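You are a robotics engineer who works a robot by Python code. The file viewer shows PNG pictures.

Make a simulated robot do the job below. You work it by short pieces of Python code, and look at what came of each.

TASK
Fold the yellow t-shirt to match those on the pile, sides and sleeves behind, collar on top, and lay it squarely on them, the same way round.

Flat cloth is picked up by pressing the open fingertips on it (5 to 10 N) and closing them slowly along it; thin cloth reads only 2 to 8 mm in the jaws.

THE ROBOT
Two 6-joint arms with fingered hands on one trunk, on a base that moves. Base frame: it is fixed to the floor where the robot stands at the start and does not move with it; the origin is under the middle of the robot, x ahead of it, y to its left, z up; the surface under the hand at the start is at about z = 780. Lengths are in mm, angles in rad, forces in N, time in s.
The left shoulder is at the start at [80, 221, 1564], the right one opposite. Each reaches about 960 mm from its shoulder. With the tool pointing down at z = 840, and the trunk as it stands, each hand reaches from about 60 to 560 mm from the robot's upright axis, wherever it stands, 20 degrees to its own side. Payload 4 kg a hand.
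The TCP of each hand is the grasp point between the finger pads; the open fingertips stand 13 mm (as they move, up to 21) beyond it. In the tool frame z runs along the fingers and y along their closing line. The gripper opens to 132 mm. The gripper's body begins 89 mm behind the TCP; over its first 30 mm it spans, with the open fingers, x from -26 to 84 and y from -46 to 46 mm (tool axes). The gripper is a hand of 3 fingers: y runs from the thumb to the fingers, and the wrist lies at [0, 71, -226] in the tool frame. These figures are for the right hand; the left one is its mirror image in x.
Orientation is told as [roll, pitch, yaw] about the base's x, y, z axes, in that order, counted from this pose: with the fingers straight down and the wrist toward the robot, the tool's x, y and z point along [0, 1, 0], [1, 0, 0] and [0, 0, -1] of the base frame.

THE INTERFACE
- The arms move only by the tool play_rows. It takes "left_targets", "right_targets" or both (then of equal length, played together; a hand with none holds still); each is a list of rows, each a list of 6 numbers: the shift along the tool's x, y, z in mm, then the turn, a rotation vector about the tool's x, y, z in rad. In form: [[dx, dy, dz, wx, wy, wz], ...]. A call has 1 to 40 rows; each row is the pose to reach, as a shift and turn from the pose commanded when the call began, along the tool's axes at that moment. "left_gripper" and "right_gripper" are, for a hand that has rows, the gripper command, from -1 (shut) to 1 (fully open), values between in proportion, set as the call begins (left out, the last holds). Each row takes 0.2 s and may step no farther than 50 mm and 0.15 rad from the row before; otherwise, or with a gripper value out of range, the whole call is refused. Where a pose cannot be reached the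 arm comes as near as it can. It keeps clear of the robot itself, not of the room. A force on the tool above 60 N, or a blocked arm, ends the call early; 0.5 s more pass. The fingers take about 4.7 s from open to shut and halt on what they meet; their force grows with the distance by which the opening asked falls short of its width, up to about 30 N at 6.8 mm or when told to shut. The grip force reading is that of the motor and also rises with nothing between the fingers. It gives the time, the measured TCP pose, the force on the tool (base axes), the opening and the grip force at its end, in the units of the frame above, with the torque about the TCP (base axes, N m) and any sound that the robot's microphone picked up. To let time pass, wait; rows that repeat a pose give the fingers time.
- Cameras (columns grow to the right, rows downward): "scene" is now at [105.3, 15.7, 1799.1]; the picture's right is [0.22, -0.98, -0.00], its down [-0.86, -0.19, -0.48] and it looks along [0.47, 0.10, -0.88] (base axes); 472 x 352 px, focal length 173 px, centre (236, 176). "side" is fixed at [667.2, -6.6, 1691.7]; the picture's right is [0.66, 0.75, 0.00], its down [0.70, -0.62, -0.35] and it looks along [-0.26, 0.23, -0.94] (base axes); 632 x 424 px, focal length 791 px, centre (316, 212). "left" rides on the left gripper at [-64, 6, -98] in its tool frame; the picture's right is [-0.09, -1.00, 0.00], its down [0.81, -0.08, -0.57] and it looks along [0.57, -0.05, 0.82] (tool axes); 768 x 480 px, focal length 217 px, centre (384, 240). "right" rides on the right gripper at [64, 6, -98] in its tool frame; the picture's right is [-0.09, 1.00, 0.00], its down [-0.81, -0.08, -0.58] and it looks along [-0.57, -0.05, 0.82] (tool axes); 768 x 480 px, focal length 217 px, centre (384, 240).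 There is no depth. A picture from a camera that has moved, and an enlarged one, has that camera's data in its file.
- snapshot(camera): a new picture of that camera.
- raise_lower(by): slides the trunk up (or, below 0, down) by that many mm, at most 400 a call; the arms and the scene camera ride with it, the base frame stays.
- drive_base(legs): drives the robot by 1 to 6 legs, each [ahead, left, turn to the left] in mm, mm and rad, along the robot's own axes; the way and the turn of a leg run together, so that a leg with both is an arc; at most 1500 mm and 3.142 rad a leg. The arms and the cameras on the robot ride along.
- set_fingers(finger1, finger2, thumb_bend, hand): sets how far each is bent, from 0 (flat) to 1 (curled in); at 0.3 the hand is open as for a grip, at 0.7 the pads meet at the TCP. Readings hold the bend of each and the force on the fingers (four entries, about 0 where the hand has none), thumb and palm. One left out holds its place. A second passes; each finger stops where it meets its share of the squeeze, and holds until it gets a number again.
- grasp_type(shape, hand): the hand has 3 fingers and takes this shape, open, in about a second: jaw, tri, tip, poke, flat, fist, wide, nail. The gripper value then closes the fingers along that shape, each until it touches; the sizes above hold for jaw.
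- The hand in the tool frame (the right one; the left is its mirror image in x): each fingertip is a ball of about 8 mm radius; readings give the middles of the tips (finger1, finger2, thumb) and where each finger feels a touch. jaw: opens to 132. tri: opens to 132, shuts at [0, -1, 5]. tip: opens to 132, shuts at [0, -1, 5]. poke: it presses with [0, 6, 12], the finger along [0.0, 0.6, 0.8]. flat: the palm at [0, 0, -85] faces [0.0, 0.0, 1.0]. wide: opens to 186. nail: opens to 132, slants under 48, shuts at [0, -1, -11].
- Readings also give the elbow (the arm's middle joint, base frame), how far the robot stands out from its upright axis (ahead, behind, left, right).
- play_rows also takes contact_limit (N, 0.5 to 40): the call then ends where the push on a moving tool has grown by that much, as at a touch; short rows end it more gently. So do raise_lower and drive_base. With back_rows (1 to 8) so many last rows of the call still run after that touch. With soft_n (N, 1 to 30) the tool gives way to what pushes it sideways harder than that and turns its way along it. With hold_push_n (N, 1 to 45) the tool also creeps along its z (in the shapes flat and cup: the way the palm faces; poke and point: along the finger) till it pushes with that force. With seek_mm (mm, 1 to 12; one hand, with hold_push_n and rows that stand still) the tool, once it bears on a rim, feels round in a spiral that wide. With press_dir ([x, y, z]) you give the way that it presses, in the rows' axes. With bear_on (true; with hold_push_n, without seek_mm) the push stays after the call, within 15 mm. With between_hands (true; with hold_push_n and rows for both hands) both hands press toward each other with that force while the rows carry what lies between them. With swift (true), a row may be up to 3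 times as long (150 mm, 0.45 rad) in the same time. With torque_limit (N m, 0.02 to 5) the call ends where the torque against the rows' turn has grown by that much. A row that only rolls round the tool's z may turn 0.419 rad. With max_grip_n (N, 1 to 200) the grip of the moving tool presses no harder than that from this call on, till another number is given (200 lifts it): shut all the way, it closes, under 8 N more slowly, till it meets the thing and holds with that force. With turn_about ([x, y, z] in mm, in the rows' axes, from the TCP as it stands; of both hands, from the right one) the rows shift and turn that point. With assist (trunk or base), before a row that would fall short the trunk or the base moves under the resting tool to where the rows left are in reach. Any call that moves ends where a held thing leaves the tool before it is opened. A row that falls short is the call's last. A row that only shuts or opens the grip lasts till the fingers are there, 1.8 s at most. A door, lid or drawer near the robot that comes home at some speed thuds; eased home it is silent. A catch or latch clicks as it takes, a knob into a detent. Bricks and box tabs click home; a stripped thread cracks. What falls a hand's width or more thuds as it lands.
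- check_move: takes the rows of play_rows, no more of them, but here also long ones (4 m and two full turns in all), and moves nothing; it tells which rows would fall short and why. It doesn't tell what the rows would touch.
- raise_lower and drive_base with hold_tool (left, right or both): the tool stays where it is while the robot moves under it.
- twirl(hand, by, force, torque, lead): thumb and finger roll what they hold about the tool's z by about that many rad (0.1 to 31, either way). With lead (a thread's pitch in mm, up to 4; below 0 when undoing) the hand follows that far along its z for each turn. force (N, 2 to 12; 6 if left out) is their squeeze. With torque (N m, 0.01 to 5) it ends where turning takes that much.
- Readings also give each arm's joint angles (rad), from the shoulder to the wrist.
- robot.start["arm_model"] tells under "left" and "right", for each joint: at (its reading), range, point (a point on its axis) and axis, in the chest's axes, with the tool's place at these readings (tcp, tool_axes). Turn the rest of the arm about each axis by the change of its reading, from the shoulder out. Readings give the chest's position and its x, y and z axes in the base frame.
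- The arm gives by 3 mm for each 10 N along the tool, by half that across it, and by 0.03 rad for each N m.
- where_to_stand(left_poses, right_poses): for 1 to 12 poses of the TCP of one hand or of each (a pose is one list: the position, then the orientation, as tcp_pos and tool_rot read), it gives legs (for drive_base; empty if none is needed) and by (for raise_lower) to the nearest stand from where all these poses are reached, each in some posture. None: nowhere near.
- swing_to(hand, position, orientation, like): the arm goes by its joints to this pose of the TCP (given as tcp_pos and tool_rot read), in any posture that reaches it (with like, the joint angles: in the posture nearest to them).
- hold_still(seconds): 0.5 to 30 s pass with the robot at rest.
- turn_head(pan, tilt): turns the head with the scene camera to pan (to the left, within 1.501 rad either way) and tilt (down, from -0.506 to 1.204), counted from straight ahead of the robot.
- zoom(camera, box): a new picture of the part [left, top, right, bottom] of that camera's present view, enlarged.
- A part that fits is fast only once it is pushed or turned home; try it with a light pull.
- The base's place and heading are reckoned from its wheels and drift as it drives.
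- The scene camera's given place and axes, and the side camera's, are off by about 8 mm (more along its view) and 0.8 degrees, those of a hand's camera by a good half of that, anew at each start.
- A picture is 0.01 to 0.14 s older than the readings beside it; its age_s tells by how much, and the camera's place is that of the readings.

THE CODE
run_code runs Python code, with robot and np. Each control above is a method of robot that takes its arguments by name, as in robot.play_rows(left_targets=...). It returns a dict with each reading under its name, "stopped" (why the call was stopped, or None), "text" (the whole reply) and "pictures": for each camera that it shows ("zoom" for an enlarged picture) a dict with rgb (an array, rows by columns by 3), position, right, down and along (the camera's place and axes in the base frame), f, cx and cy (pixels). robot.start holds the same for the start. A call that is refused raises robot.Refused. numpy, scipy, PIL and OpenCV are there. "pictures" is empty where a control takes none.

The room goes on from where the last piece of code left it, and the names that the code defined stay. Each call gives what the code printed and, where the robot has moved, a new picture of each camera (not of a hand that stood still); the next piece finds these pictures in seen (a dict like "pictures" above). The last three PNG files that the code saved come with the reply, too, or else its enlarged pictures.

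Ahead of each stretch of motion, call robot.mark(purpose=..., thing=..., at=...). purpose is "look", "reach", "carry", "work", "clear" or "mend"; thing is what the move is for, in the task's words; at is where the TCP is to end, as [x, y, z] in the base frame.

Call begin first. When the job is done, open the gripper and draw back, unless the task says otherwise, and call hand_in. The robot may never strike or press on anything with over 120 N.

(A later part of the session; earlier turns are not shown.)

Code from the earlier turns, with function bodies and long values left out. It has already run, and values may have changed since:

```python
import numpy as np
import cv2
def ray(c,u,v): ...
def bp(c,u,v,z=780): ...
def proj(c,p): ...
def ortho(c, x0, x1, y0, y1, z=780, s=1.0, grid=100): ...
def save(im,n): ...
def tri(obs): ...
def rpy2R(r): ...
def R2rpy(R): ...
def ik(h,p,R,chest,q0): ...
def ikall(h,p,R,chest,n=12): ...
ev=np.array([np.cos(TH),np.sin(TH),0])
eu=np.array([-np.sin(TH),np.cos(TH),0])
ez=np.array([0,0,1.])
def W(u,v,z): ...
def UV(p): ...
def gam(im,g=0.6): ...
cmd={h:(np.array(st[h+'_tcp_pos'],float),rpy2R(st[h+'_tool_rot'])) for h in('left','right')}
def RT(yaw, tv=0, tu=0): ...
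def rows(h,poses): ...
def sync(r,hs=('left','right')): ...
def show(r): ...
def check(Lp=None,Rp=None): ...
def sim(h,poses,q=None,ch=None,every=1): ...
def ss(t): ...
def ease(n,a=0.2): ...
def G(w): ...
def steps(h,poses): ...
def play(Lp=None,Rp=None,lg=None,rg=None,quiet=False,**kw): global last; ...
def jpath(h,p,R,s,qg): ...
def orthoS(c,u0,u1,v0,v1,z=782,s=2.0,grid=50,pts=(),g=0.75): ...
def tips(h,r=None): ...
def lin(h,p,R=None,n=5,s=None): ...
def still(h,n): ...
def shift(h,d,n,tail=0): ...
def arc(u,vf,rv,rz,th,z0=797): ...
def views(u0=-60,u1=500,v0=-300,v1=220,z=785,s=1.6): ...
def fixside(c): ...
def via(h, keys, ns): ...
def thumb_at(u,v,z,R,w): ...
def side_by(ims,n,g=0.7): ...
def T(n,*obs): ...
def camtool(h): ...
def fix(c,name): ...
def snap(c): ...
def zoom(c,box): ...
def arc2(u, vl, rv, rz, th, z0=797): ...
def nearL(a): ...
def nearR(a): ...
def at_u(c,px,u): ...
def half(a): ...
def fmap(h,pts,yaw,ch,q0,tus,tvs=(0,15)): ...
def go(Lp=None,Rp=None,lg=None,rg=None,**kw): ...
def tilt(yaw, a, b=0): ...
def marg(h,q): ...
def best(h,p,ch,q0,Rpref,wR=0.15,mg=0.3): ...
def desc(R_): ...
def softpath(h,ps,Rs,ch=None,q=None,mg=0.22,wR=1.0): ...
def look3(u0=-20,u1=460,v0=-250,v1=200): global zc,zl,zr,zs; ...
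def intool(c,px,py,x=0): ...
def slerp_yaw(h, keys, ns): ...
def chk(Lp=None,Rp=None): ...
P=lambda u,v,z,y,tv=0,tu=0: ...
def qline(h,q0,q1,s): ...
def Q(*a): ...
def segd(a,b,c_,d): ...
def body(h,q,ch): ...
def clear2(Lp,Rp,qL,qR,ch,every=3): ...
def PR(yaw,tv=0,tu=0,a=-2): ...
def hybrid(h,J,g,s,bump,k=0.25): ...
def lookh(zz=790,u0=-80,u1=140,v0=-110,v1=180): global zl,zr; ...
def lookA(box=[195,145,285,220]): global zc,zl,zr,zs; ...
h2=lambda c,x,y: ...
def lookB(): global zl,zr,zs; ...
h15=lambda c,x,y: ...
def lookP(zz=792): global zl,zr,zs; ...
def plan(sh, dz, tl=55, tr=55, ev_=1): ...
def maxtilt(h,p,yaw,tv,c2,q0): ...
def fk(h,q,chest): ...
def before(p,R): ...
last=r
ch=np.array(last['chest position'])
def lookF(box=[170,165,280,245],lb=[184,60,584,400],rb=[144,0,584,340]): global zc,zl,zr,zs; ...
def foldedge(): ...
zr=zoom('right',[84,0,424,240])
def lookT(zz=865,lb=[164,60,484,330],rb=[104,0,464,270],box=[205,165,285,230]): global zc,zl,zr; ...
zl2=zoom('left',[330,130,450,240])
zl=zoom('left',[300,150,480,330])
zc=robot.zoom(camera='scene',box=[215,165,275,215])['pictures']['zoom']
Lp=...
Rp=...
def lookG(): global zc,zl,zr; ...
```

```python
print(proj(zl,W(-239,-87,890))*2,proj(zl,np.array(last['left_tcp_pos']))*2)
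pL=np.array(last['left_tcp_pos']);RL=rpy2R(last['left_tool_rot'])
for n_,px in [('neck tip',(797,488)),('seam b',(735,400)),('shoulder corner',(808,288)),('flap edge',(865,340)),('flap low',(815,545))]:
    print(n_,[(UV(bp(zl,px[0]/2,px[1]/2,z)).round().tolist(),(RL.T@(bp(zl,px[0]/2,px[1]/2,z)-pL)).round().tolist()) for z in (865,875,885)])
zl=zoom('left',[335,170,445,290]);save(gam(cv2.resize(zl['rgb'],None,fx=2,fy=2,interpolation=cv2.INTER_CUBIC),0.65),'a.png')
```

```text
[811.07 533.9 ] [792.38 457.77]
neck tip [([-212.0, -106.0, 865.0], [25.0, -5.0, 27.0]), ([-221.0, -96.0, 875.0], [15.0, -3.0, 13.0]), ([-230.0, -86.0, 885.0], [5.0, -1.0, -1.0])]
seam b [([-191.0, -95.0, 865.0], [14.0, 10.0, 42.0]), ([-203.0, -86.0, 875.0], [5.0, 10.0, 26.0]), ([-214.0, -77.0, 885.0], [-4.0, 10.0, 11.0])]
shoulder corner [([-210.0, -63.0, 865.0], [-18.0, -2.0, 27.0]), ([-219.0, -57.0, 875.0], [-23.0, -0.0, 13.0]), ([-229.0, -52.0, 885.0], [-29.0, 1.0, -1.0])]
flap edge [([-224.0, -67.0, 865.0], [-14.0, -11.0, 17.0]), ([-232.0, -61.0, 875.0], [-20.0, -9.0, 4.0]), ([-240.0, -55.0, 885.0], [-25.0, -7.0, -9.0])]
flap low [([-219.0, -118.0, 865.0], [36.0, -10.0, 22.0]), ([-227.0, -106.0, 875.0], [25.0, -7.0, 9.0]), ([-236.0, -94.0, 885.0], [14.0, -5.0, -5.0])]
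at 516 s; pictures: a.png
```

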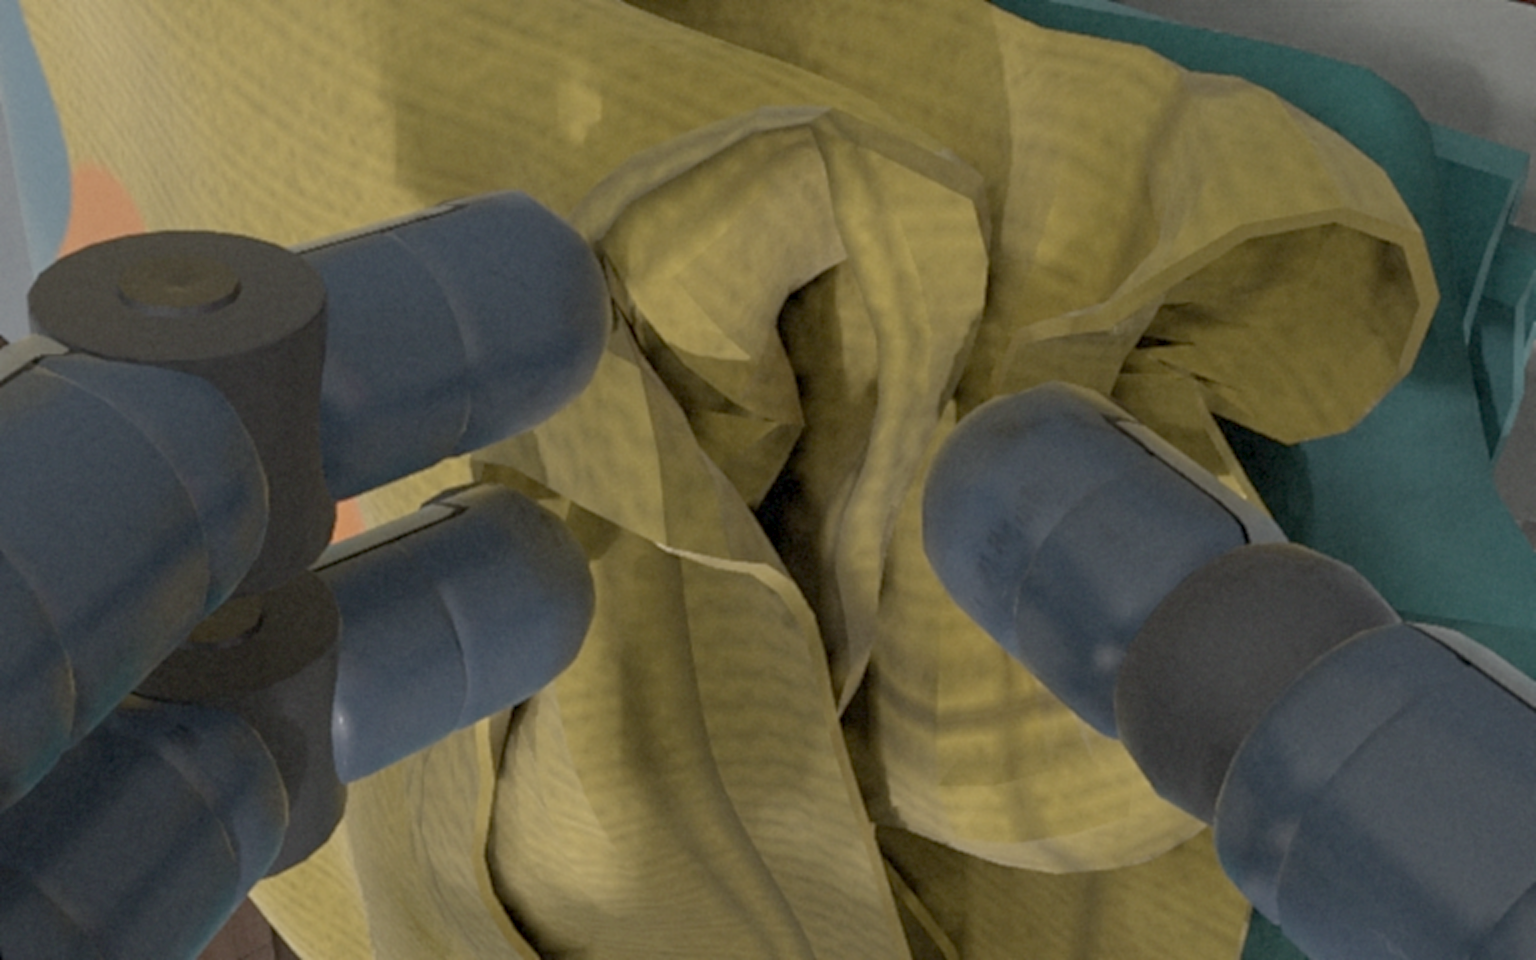

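```python
pl_,Rl_=cmd['left']
r=go(lin('left',pl_+Rl_[:,2]*7+Rl_[:,1]*2+ev*1,None,4),lin('right',cmd['right'][0]-ez*5,None,4),lg=G(29),quiet=True)
r=play(still('left',5),None,lg=-1,max_grip_n=10)
print(tips('left').round(),tips('right').round())
lookG()
```

```text
t 519.5 stopped None chest [-6.7, -248.2, 1444.1]
left uvz [-222.25  -79.72  881.5 ] rot [  4.2 -47.9 101.2] F [-0.9, -0.1, 0.7] w 0.0 gf 10.6 q [-0.438, 0.48, 0.0, 1.077, -0.04, -1.696, 2.536]
   tips [[-13.0, 5.7, 7.3], [11.9, 5.5, 4.4], [-0.7, -7.2, 5.2]] ff [0.1, 0.1, 0.1, 0.0, 0.1, 0.0]
right uvz [-212.49 -208.35  874.3 ] rot [  2.9  36.2 -74.2] F [1.6, -1.4, 1.4] w 18.6 gf 0.1 q [-0.206, 0.091, 0.0, 1.421, 1.299, -1.859, 1.389]
   tips [[11.7, 16.9, 4.8], [-11.5, 17.0, 5.2], [0.6, -18.3, 3.9]] ff [0.0, 0.1, 0.0, 0.0, 0.0, 0.0]
[[-213.  -67.  880.]
 [-215.  -92.  883.]
 [-223.  -79.  873.]] [[-223. -196.  861.]
 [-223. -219.  860.]
 [-195. -208.  882.]]
at 522 s; pictures: scene, right, left, side, a.png, b.png, c.png
```

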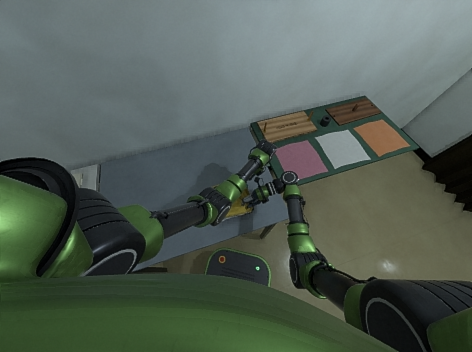

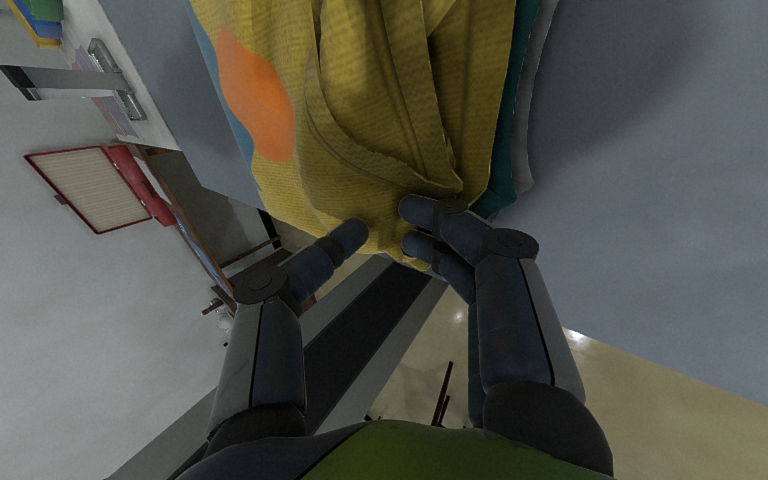

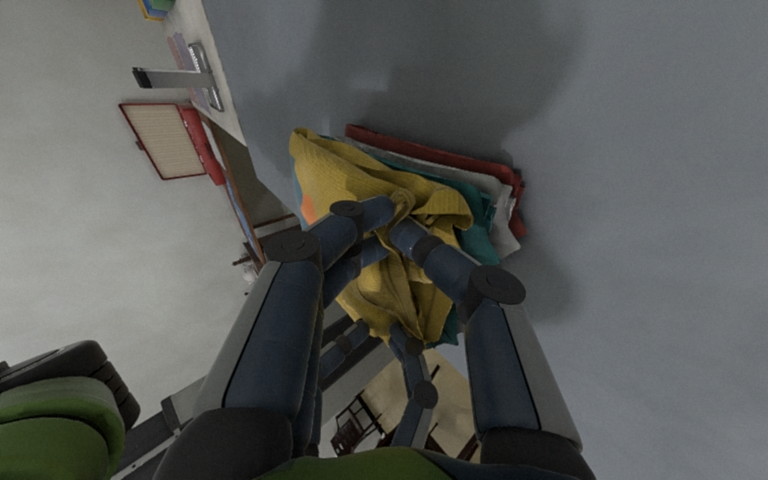

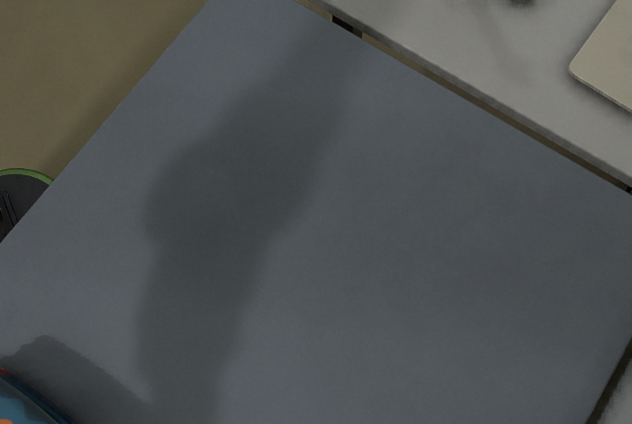

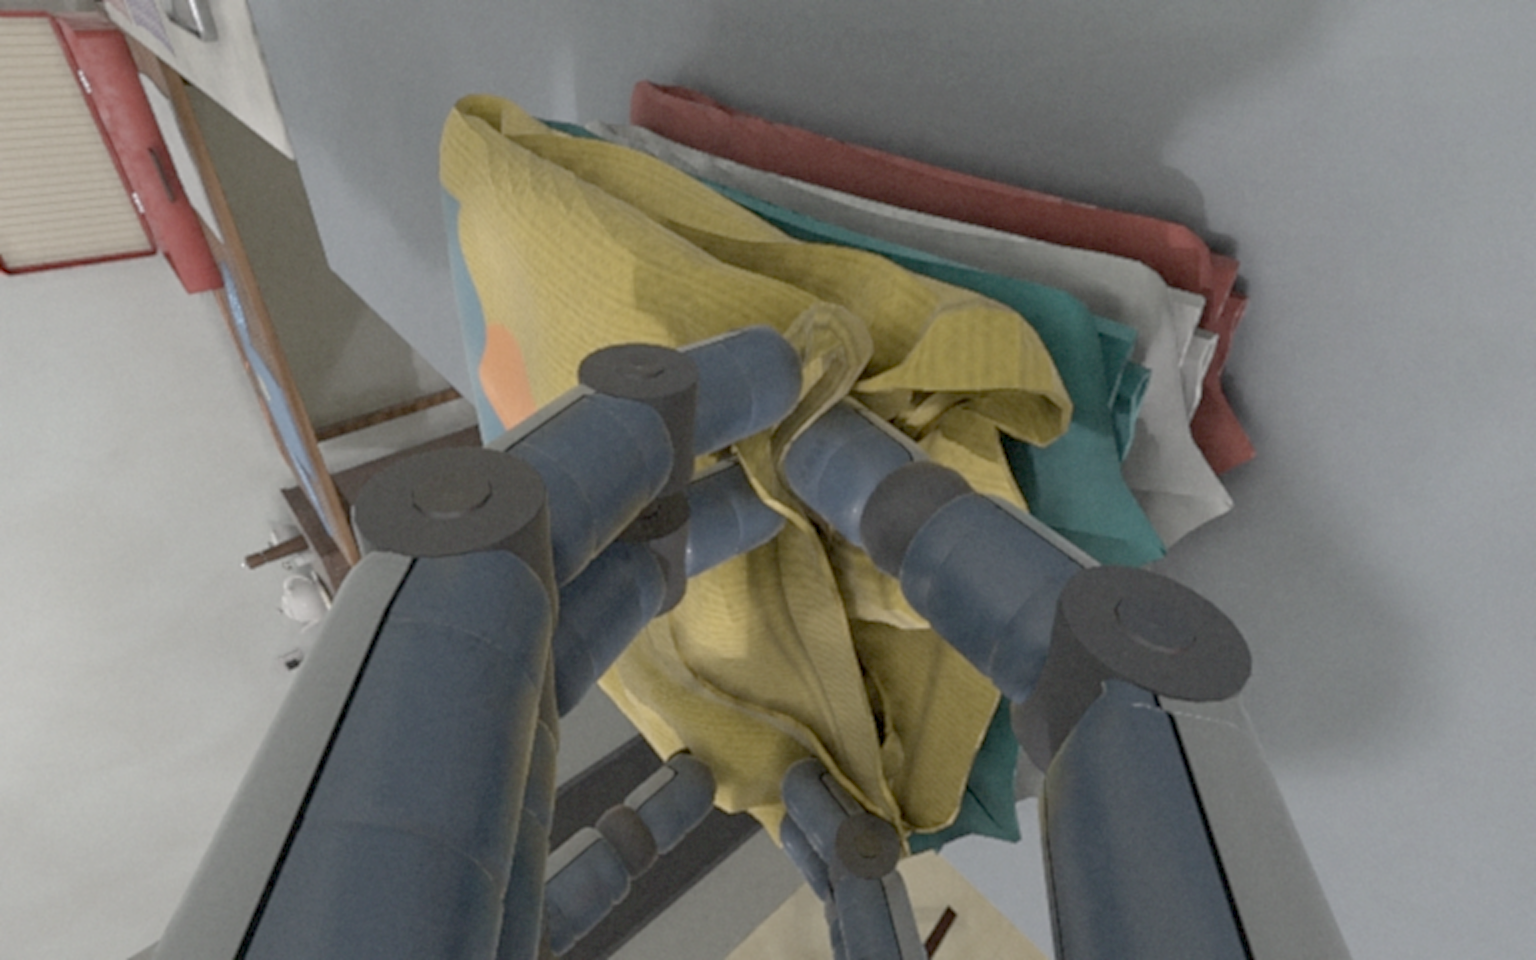

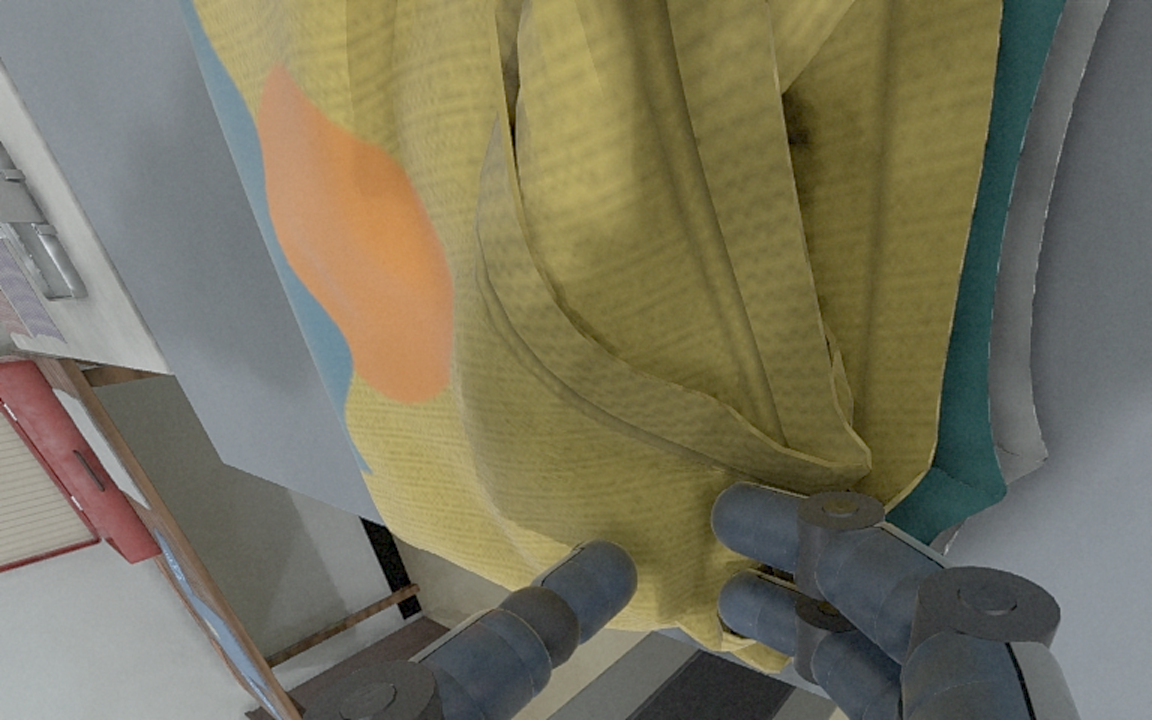

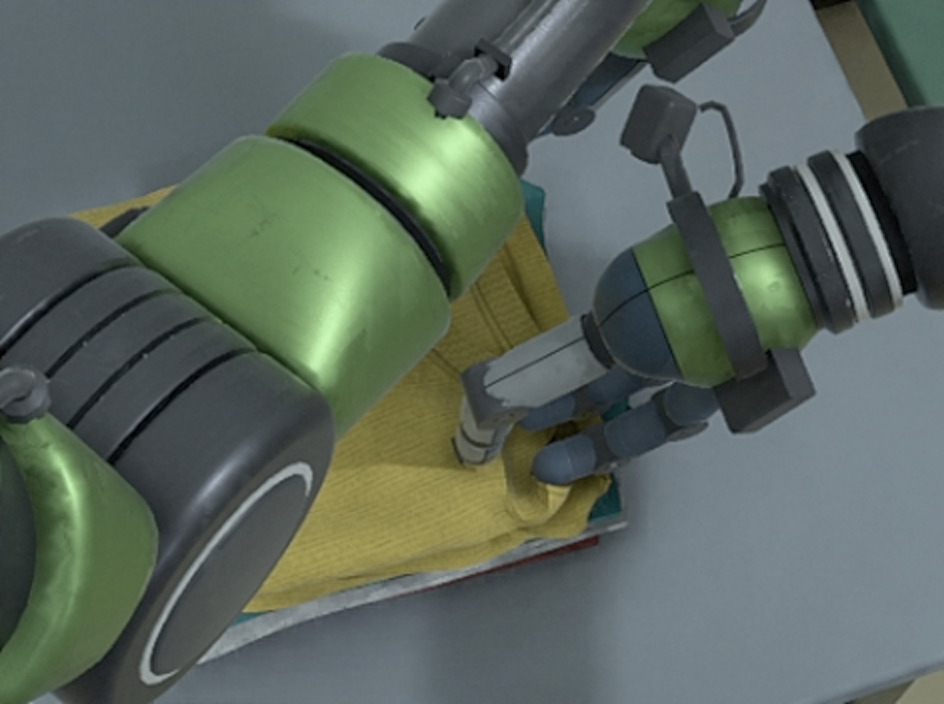

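```python
Lp=lin('left',W(-251,-83,881),PR(90,-3,52,0),8)
Rp=lin('right',W(-224,-212,872),PR(-90,2,36,0),8)
clear2(Lp,Rp,np.array(last['left_joint angles']),np.array(last['right_joint angles']),ch,4)
r=go(Lp,Rp)
lookG()
im=foldedge();side_by([im,cv2.resize(zc['rgb'],(697,520))],'c.png',0.8)
```

```text
0 err 0 0 [-0.44  0.51  1.02 -0.04 -1.68  2.54] [-0.19  0.11  1.39  1.29 -1.87  1.39] clr 8 hand cam dq 0.06 0.03
4 err 0 0 [-0.48  0.6   0.84 -0.05 -1.63  2.57] [-0.17  0.11  1.39  1.29 -1.89  1.37] clr 12 hand cam dq 0.05 0.01
7 err 0 0 [-0.49  0.66  0.73 -0.06 -1.6   2.59] [-0.16  0.11  1.39  1.29 -1.9   1.37] clr 15 hand cam dq 0.01 0.00
worst (np.float64(8.006573849548573), 'hand', 'cam', 0)
t 523.8 stopped None chest [-6.6, -248.3, 1444.1]
left uvz [-253.32  -84.48  880.4 ] rot [  4.7 -52.1 100.5] F [-0.7, 0.3, 0.7] w 0.0 gf 9.9 q [-0.489, 0.627, 0.0, 0.799, -0.07, -1.632, 2.59]
   tips [[-13.0, 5.7, 7.3], [11.9, 5.5, 4.4], [-0.7, -7.2, 5.2]] ff [0.0, 0.1, 0.1, 0.1, 0.1, 0.0]
right uvz [-226.47 -213.44  872.  ] rot [  2.9  36.2 -74.2] F [1.2, -0.9, 1.1] w 18.6 gf 0.0 q [-0.169, 0.091, 0.0, 1.412, 1.292, -1.892, 1.37]
   tips [[11.7, 16.9, 4.8], [-11.5, 17.0, 5.2], [0.6, -18.3, 3.9]] ff [0.0, 0.0, 0.0, 0.0, 0.0, 0.1]
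at 527 s; pictures: scene, right, left, side, a.png, b.png, c.png
```

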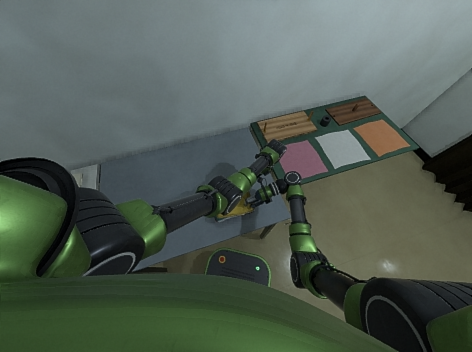

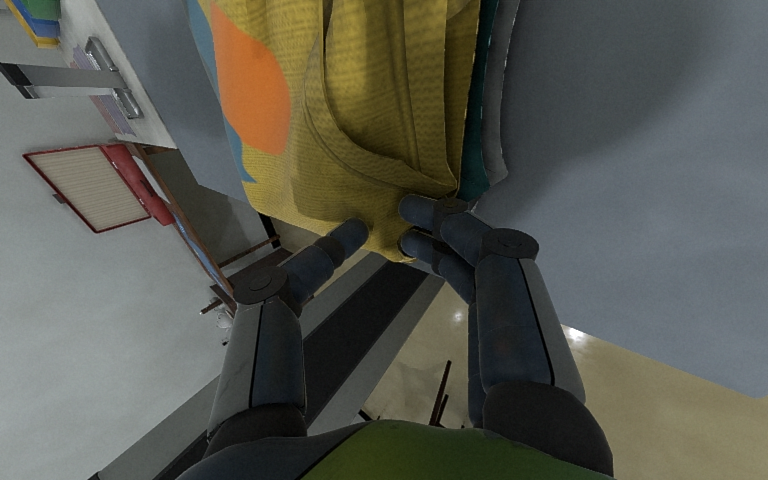

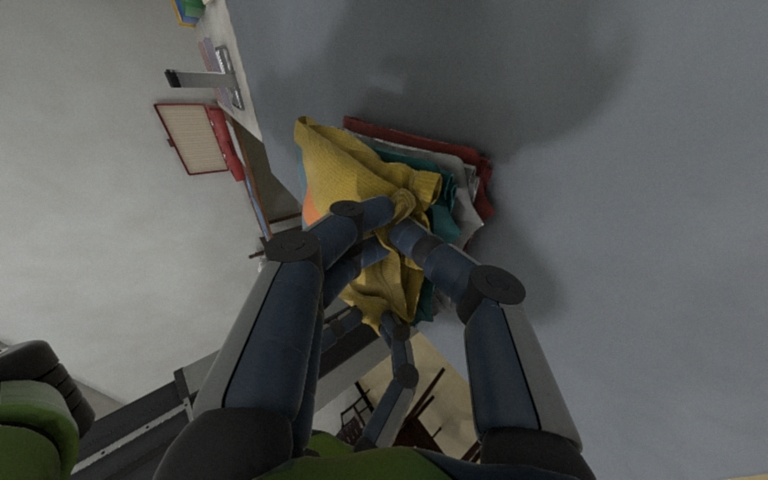

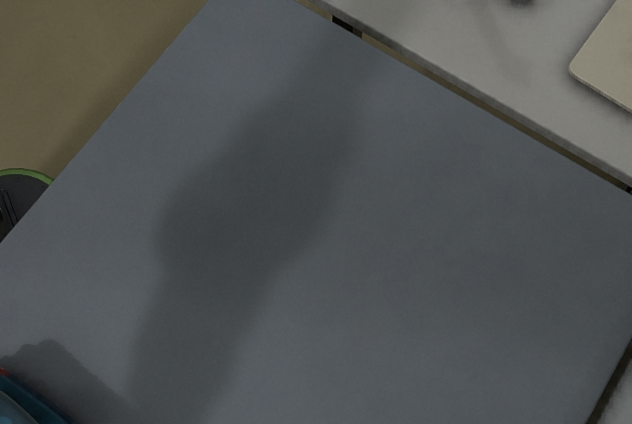

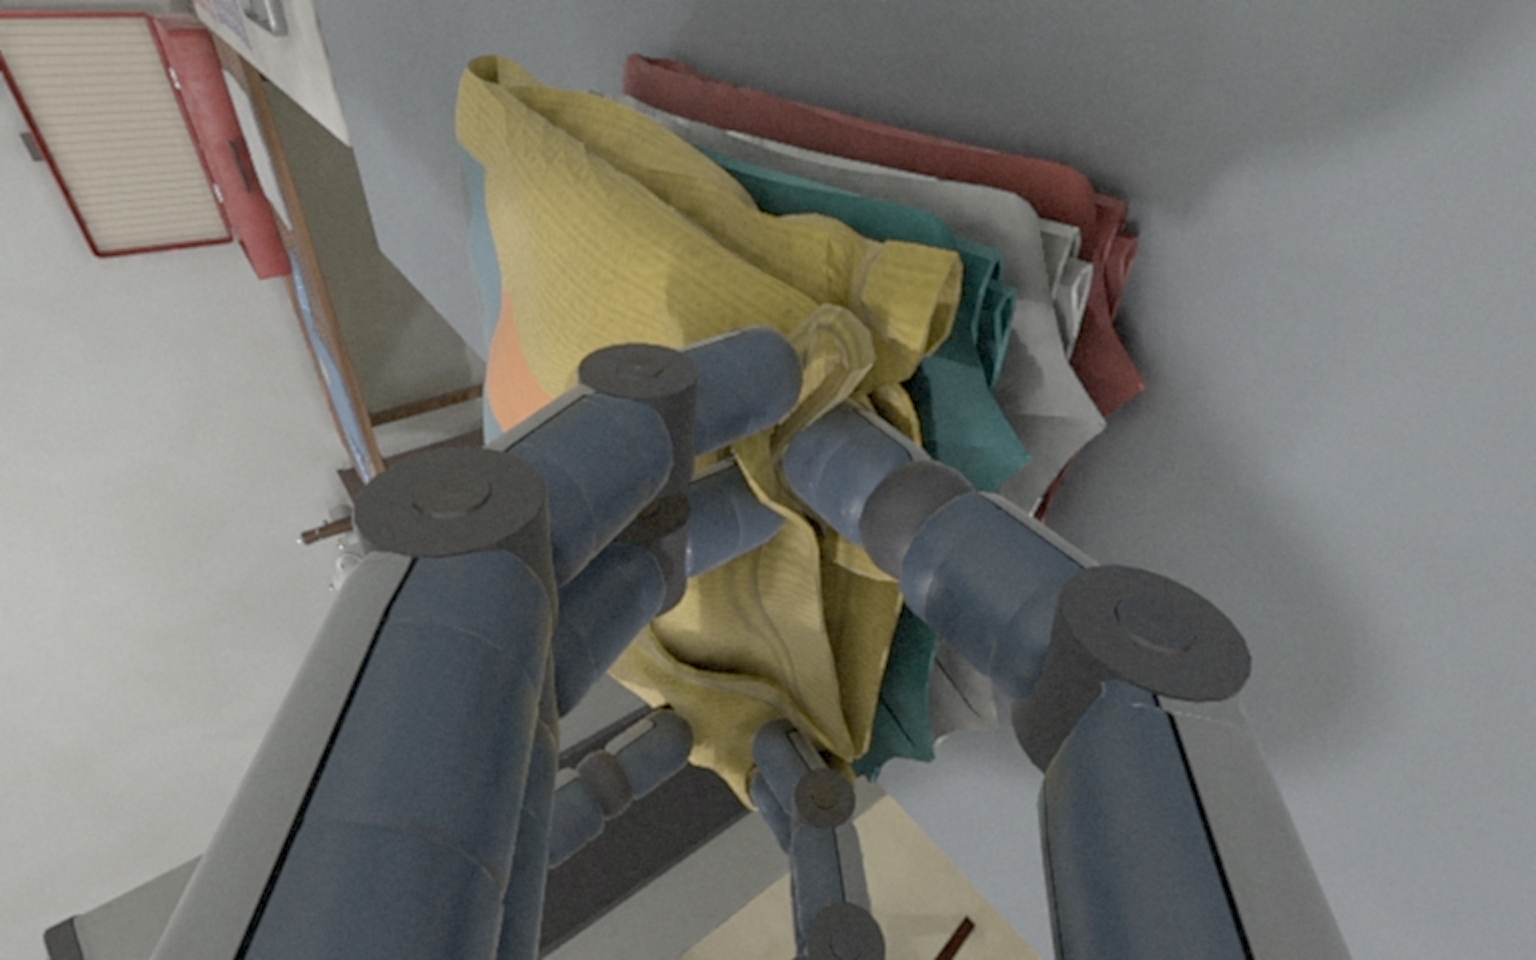

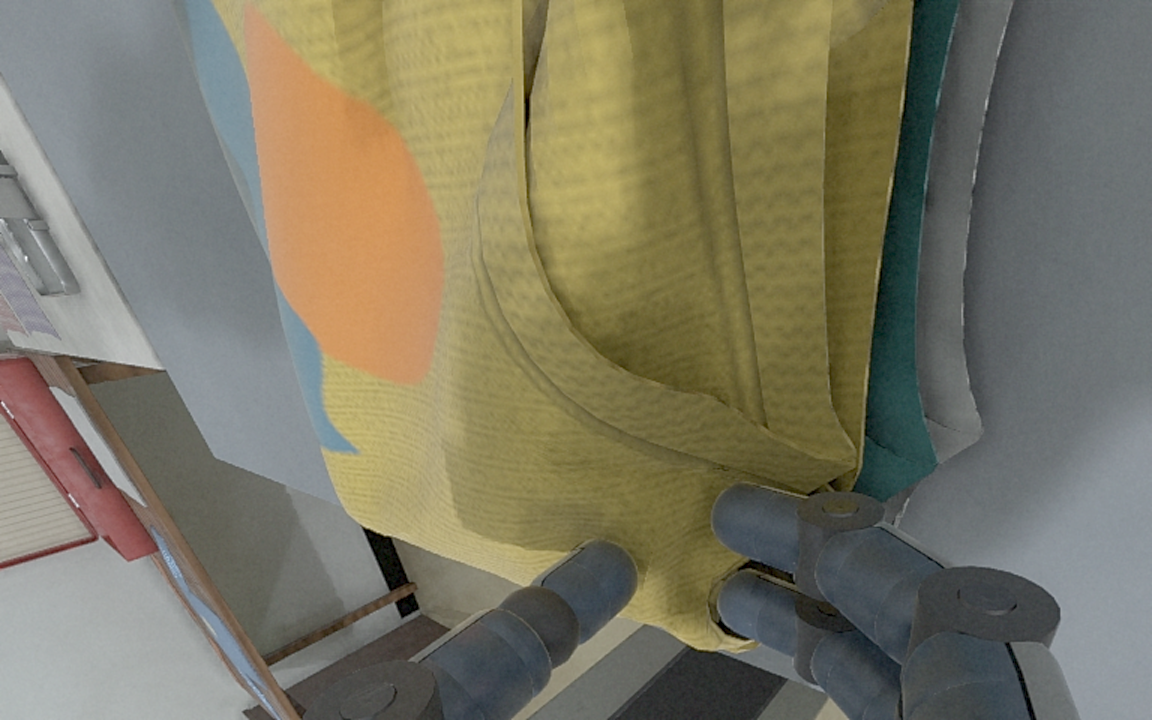

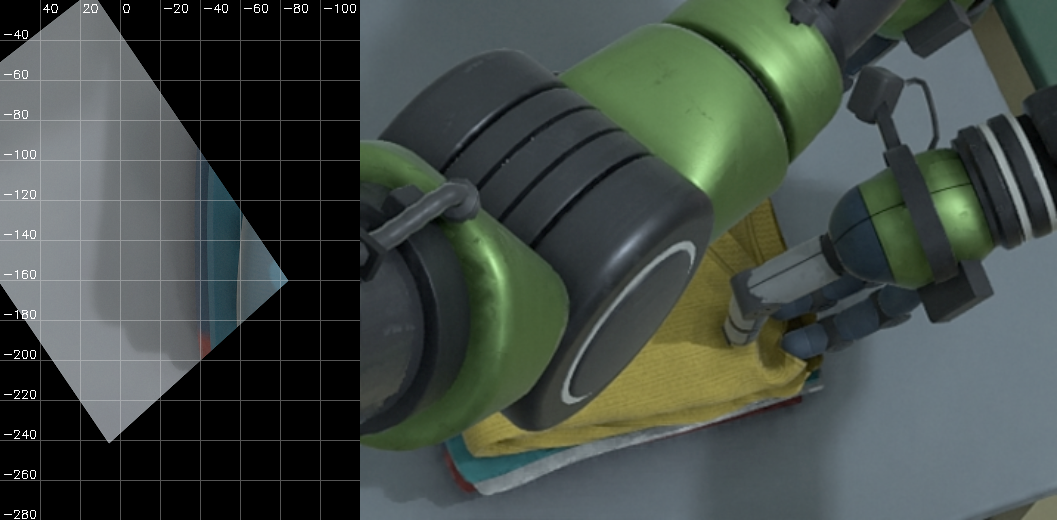

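```python
robot.mark(purpose='clear',thing='yellow t-shirt',at=W(-270,-215,935).tolist())
r=go(shift('left',ez*1,2,2),shift('right',ez*16+eu*-2,4),lg=G(20),quiet=True)
Lp=via('left',[(W(-275,-84,897),PR(90,-3,46,0)),(W(-268,-82,945),PR(90,-3,12,0))],[4,7])
Rp=via('right',[(W(-238,-214,905),PR(-90,3,28,0)),(W(-270,-213,938),PR(-90,3,3,0))],[4,7])
clear2(Lp,Rp,np.array(last['left_joint angles']),np.array(last['right_joint angles']),ch,4)
r=go(Lp,Rp)
lookT(860)
```

```text
0 err 0 0 [-0.49  0.67  0.73 -0.06 -1.6   2.59] [-0.16  0.1   1.46  1.29 -1.92  1.42] clr 19 hand cam dq 0.07 0.01
4 err 0 0 [-0.48  0.59  0.98  0.02 -1.64  2.58] [-0.18  0.06  1.65  1.16 -1.92  1.51] clr 28 hand cam dq 0.13 0.05
8 err 0 0 [-0.37  0.34  1.54  0.28 -1.6   2.52] [-0.27  0.05  1.85  0.88 -1.94  1.62] clr 13 hand cam dq 0.10 0.07
10 err 0 0 [-0.33  0.29  1.63  0.35 -1.57  2.51] [-0.3   0.05  1.88  0.81 -1.95  1.63] clr 12 hand cam dq 0.02 0.02
worst (np.float64(11.78517659658415), 'hand', 'cam', 10)
t 532.0 stopped None chest [-7.0, -247.6, 1444.1]
left uvz [-270.4   -83.44  945.2 ] rot [  2.8 -12.  103.5] F [1.6, -0.4, -0.7] w 21.3 gf 0.0 q [-0.33, 0.278, 0.0, 1.662, 0.344, -1.581, 2.508]
   tips [[-12.4, 18.3, 5.1], [12.1, 17.9, 5.0], [0.1, -19.0, 4.2]] ff [0.1, 0.0, 0.0, 0.0, 0.0, 0.1]
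right uvz [-272.31 -214.51  938.4 ] rot [  3.1   3.2 -75.6] F [-0.4, -0.2, -0.1] w 17.9 gf 0.0 q [-0.311, 0.042, 0.0, 1.901, 0.813, -1.948, 1.641]
   tips [[11.7, 16.9, 4.8], [-11.8, 17.4, 5.9], [0.6, -18.3, 3.9]] ff [0.1, 0.0, 0.1, 0.0, 0.0, 0.0]
at 532 s; pictures: scene, right, left, side, a.png, b.png, c.png
```

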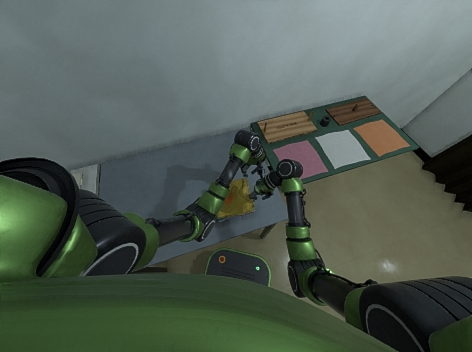

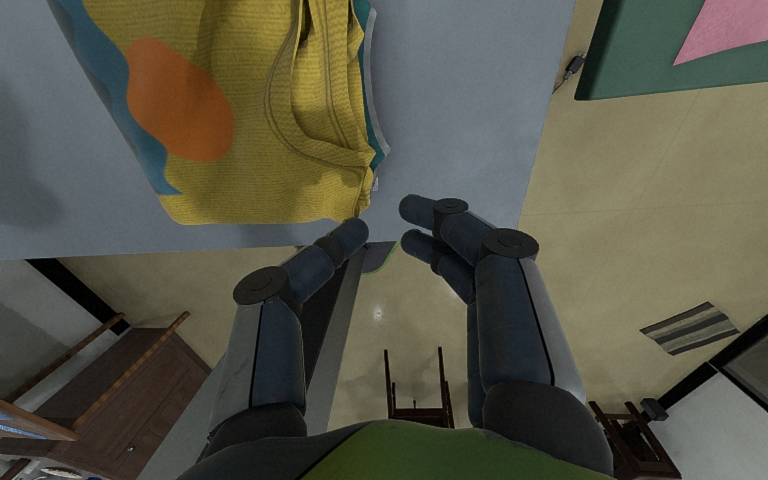

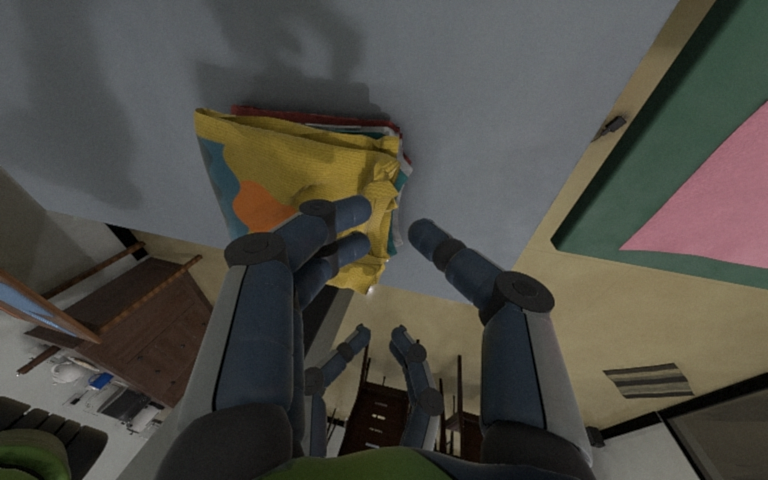

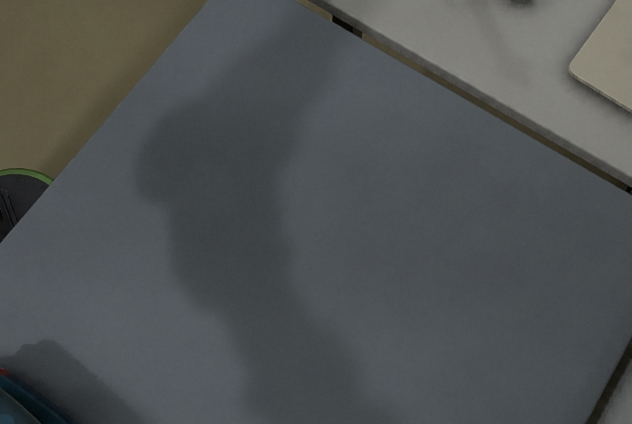

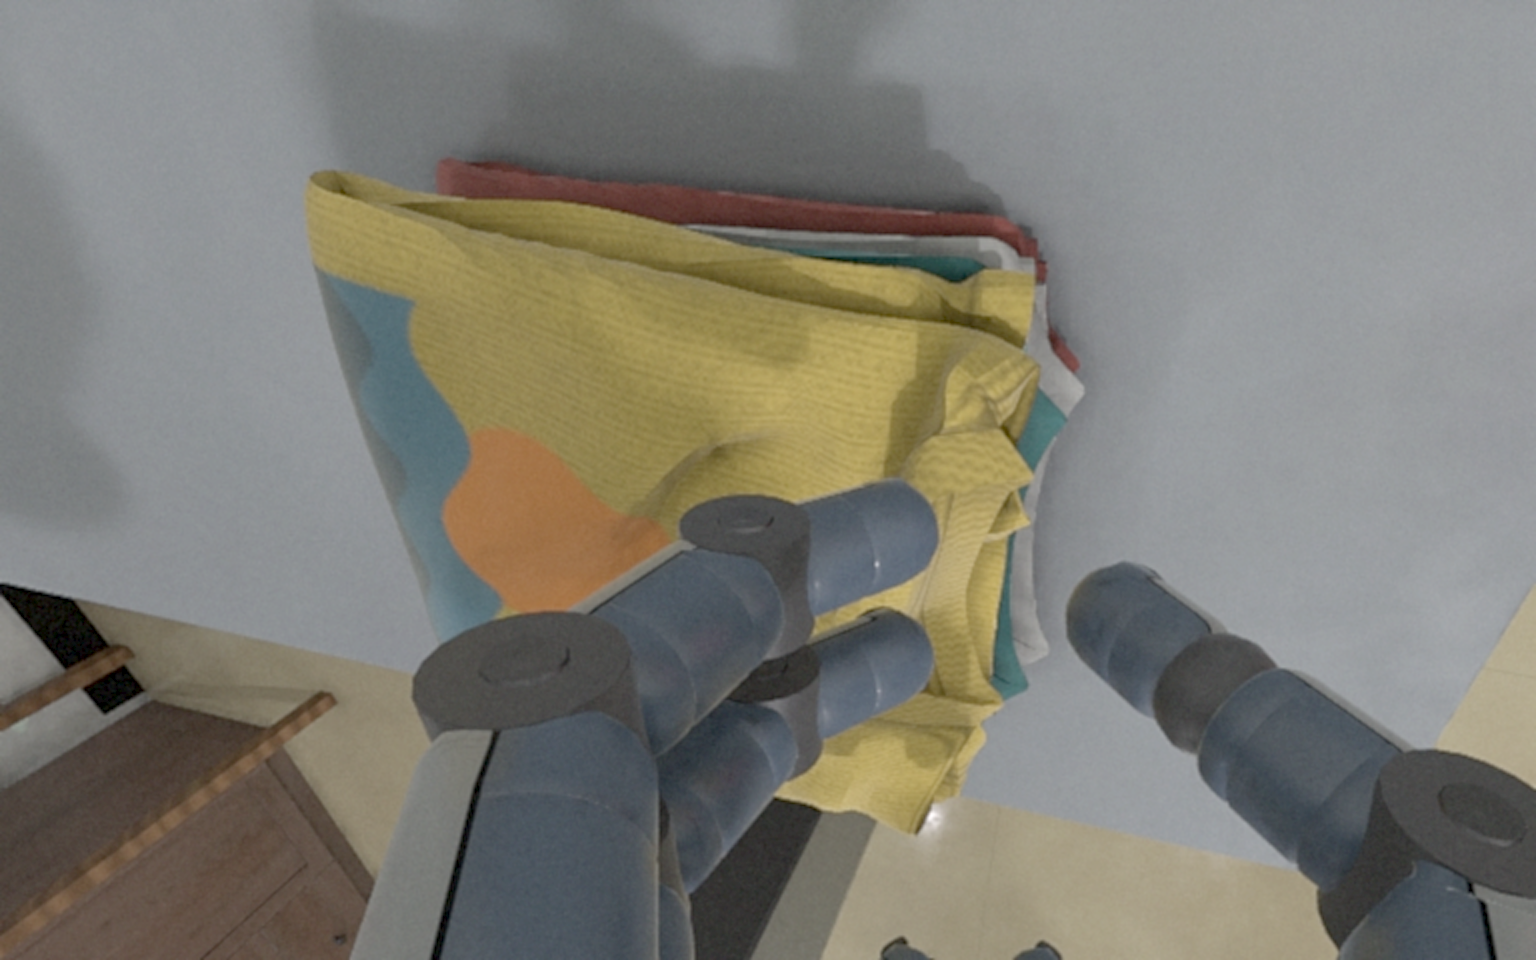

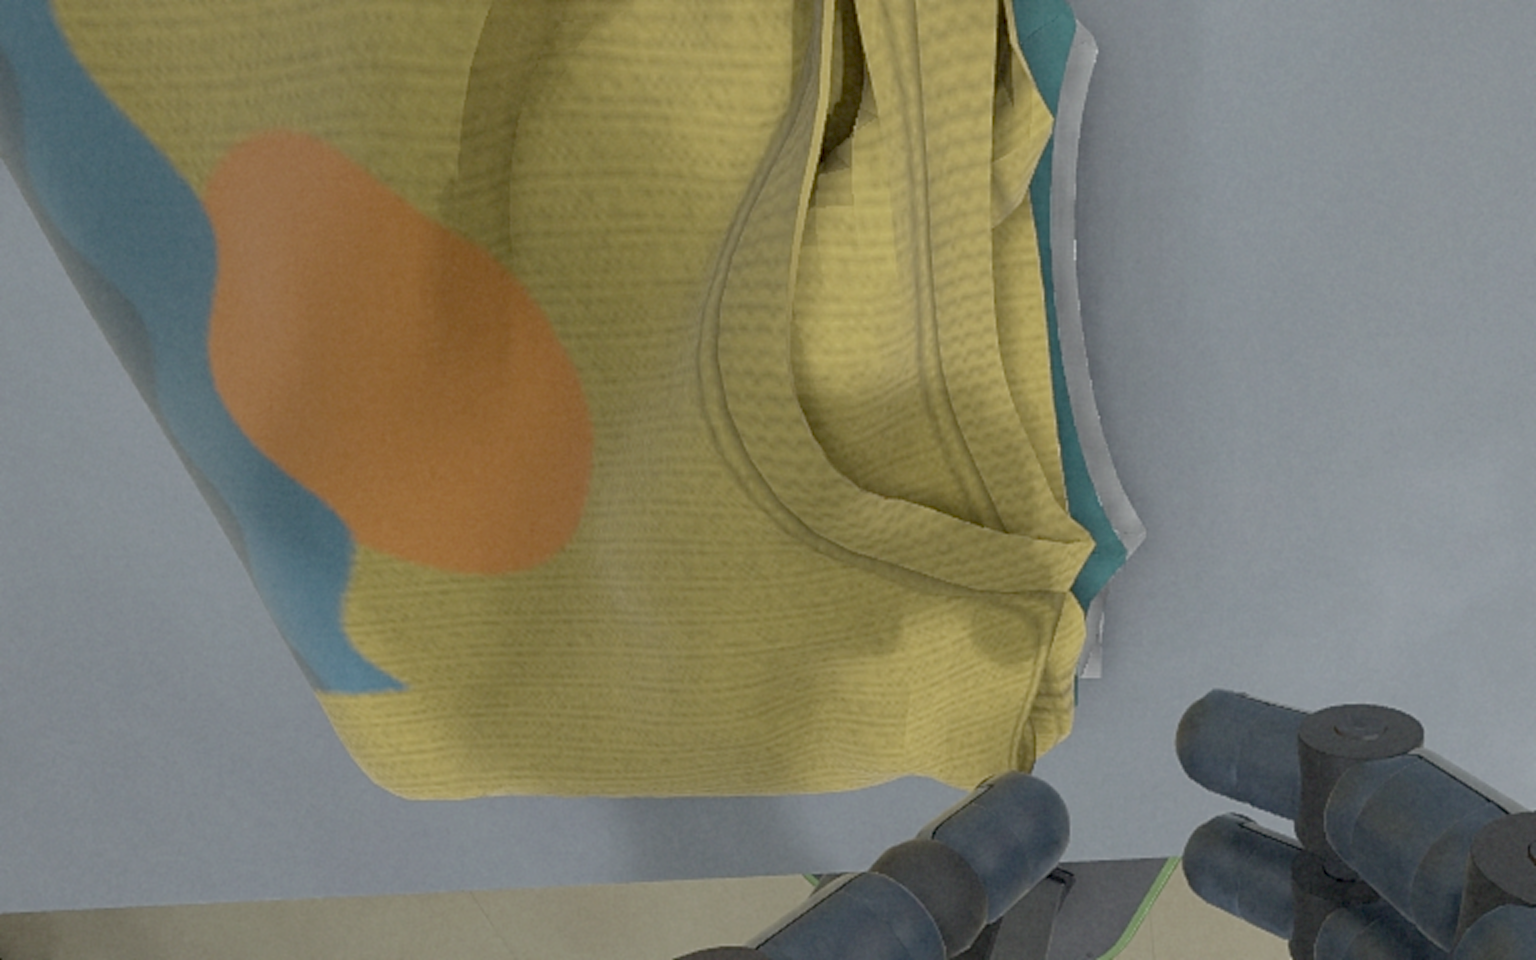

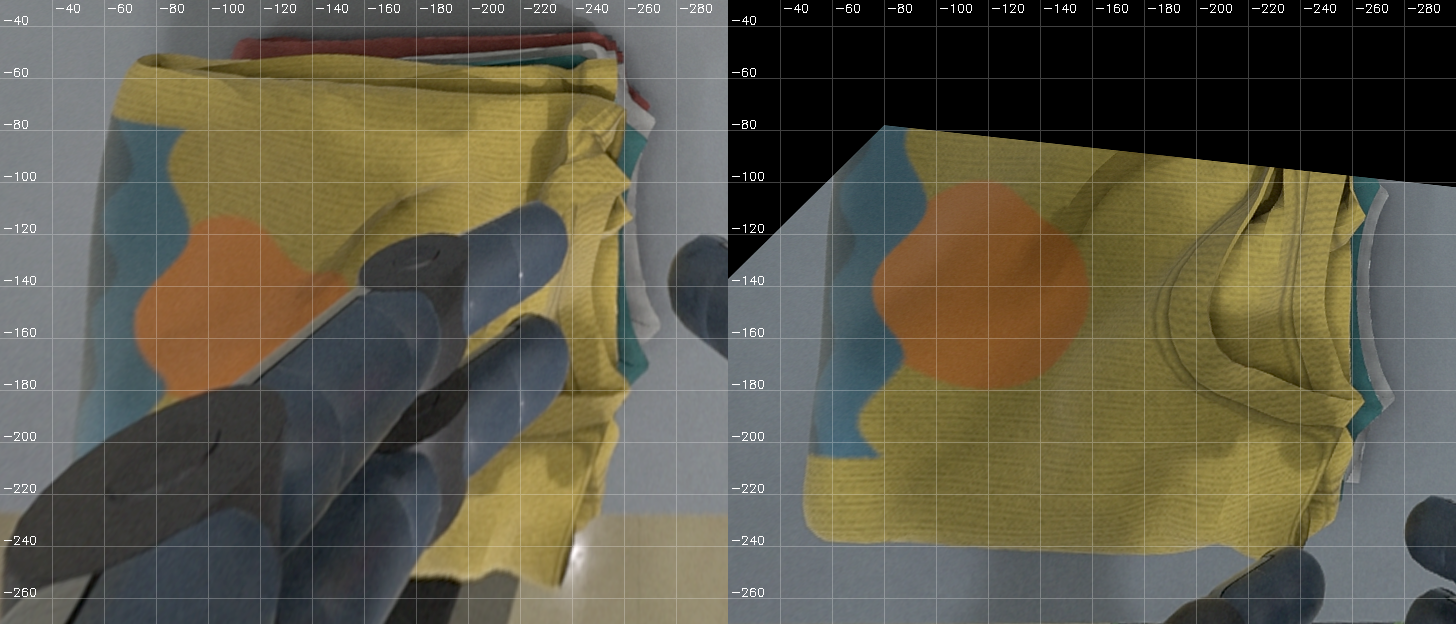

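```python
T('near neck',h2(zl,1002,705),h2(zr,1095,545))
T('near seam',h2(zl,975,728),h2(zr,1067,592))
T('flap tip',h2(zl,1029,522),h2(zr,1053,120))
T('wave',h2(zl,470,450),h2(zr,205,205))
T('sun tip',h2(zl,443,515),h2(zr,210,345))
T('sun/blue',h2(zl,500,608),h2(zr,355,545))
T('teal near neck',h2(zl,1028,688),h2(zr,1128,560))
for n_,px in [('far neck',(1033,480)),('far shoulder',(1038,368)),('far hem',(1035,272)),('fold far',(322,172))]:
    print(n_,[UV(bp(zl,px[0]/2,px[1]/2,z)).round().tolist() for z in (845,855,865,875,885)])
zc=robot.zoom(camera='scene',box=[210,170,270,225])['pictures']['zoom']
save(gam(cv2.resize(zc['rgb'],None,fx=2.5,fy=2.5,interpolation=cv2.INTER_CUBIC),0.7),'c.png')
zs=zoom('side',[0,345,100,424]);save(gam(zs['rgb'],0.6),'a.png')
```

```text
near neck [-262.64 -185.87  853.7 ] [1.3, 1.3]
near seam [-255.12 -195.21  857.3 ] [1.4, 1.4]
flap tip [-264.11 -113.21  860.3 ] [1.1, 1.1]
wave [-111.51 -111.73  876.4 ] [1.6, 1.6]
sun tip [ -99.62 -131.83  880.3 ] [2.3, 2.3]
sun/blue [ -99.34 -169.2   873.9 ] [1.6, 1.6]
teal near neck [-268.8  -193.72  833.5 ] [1.1, 1.1]
far neck [[-261.0, -108.0, 845.0], [-262.0, -104.0, 855.0], [-263.0, -99.0, 865.0], [-264.0, -94.0, 875.0], [-265.0, -89.0, 885.0]]
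far shoulder [[-259.0, -78.0, 845.0], [-260.0, -74.0, 855.0], [-261.0, -71.0, 865.0], [-262.0, -68.0, 875.0], [-263.0, -65.0, 885.0]]
far hem [[-255.0, -55.0, 845.0], [-256.0, -53.0, 855.0], [-258.0, -51.0, 865.0], [-259.0, -49.0, 875.0], [-260.0, -47.0, 885.0]]
fold far [[-60.0, -54.0, 845.0], [-72.0, -52.0, 855.0], [-83.0, -50.0, 865.0], [-94.0, -48.0, 875.0], [-105.0, -46.0, 885.0]]
at 532 s; pictures: c.png, a.png
```

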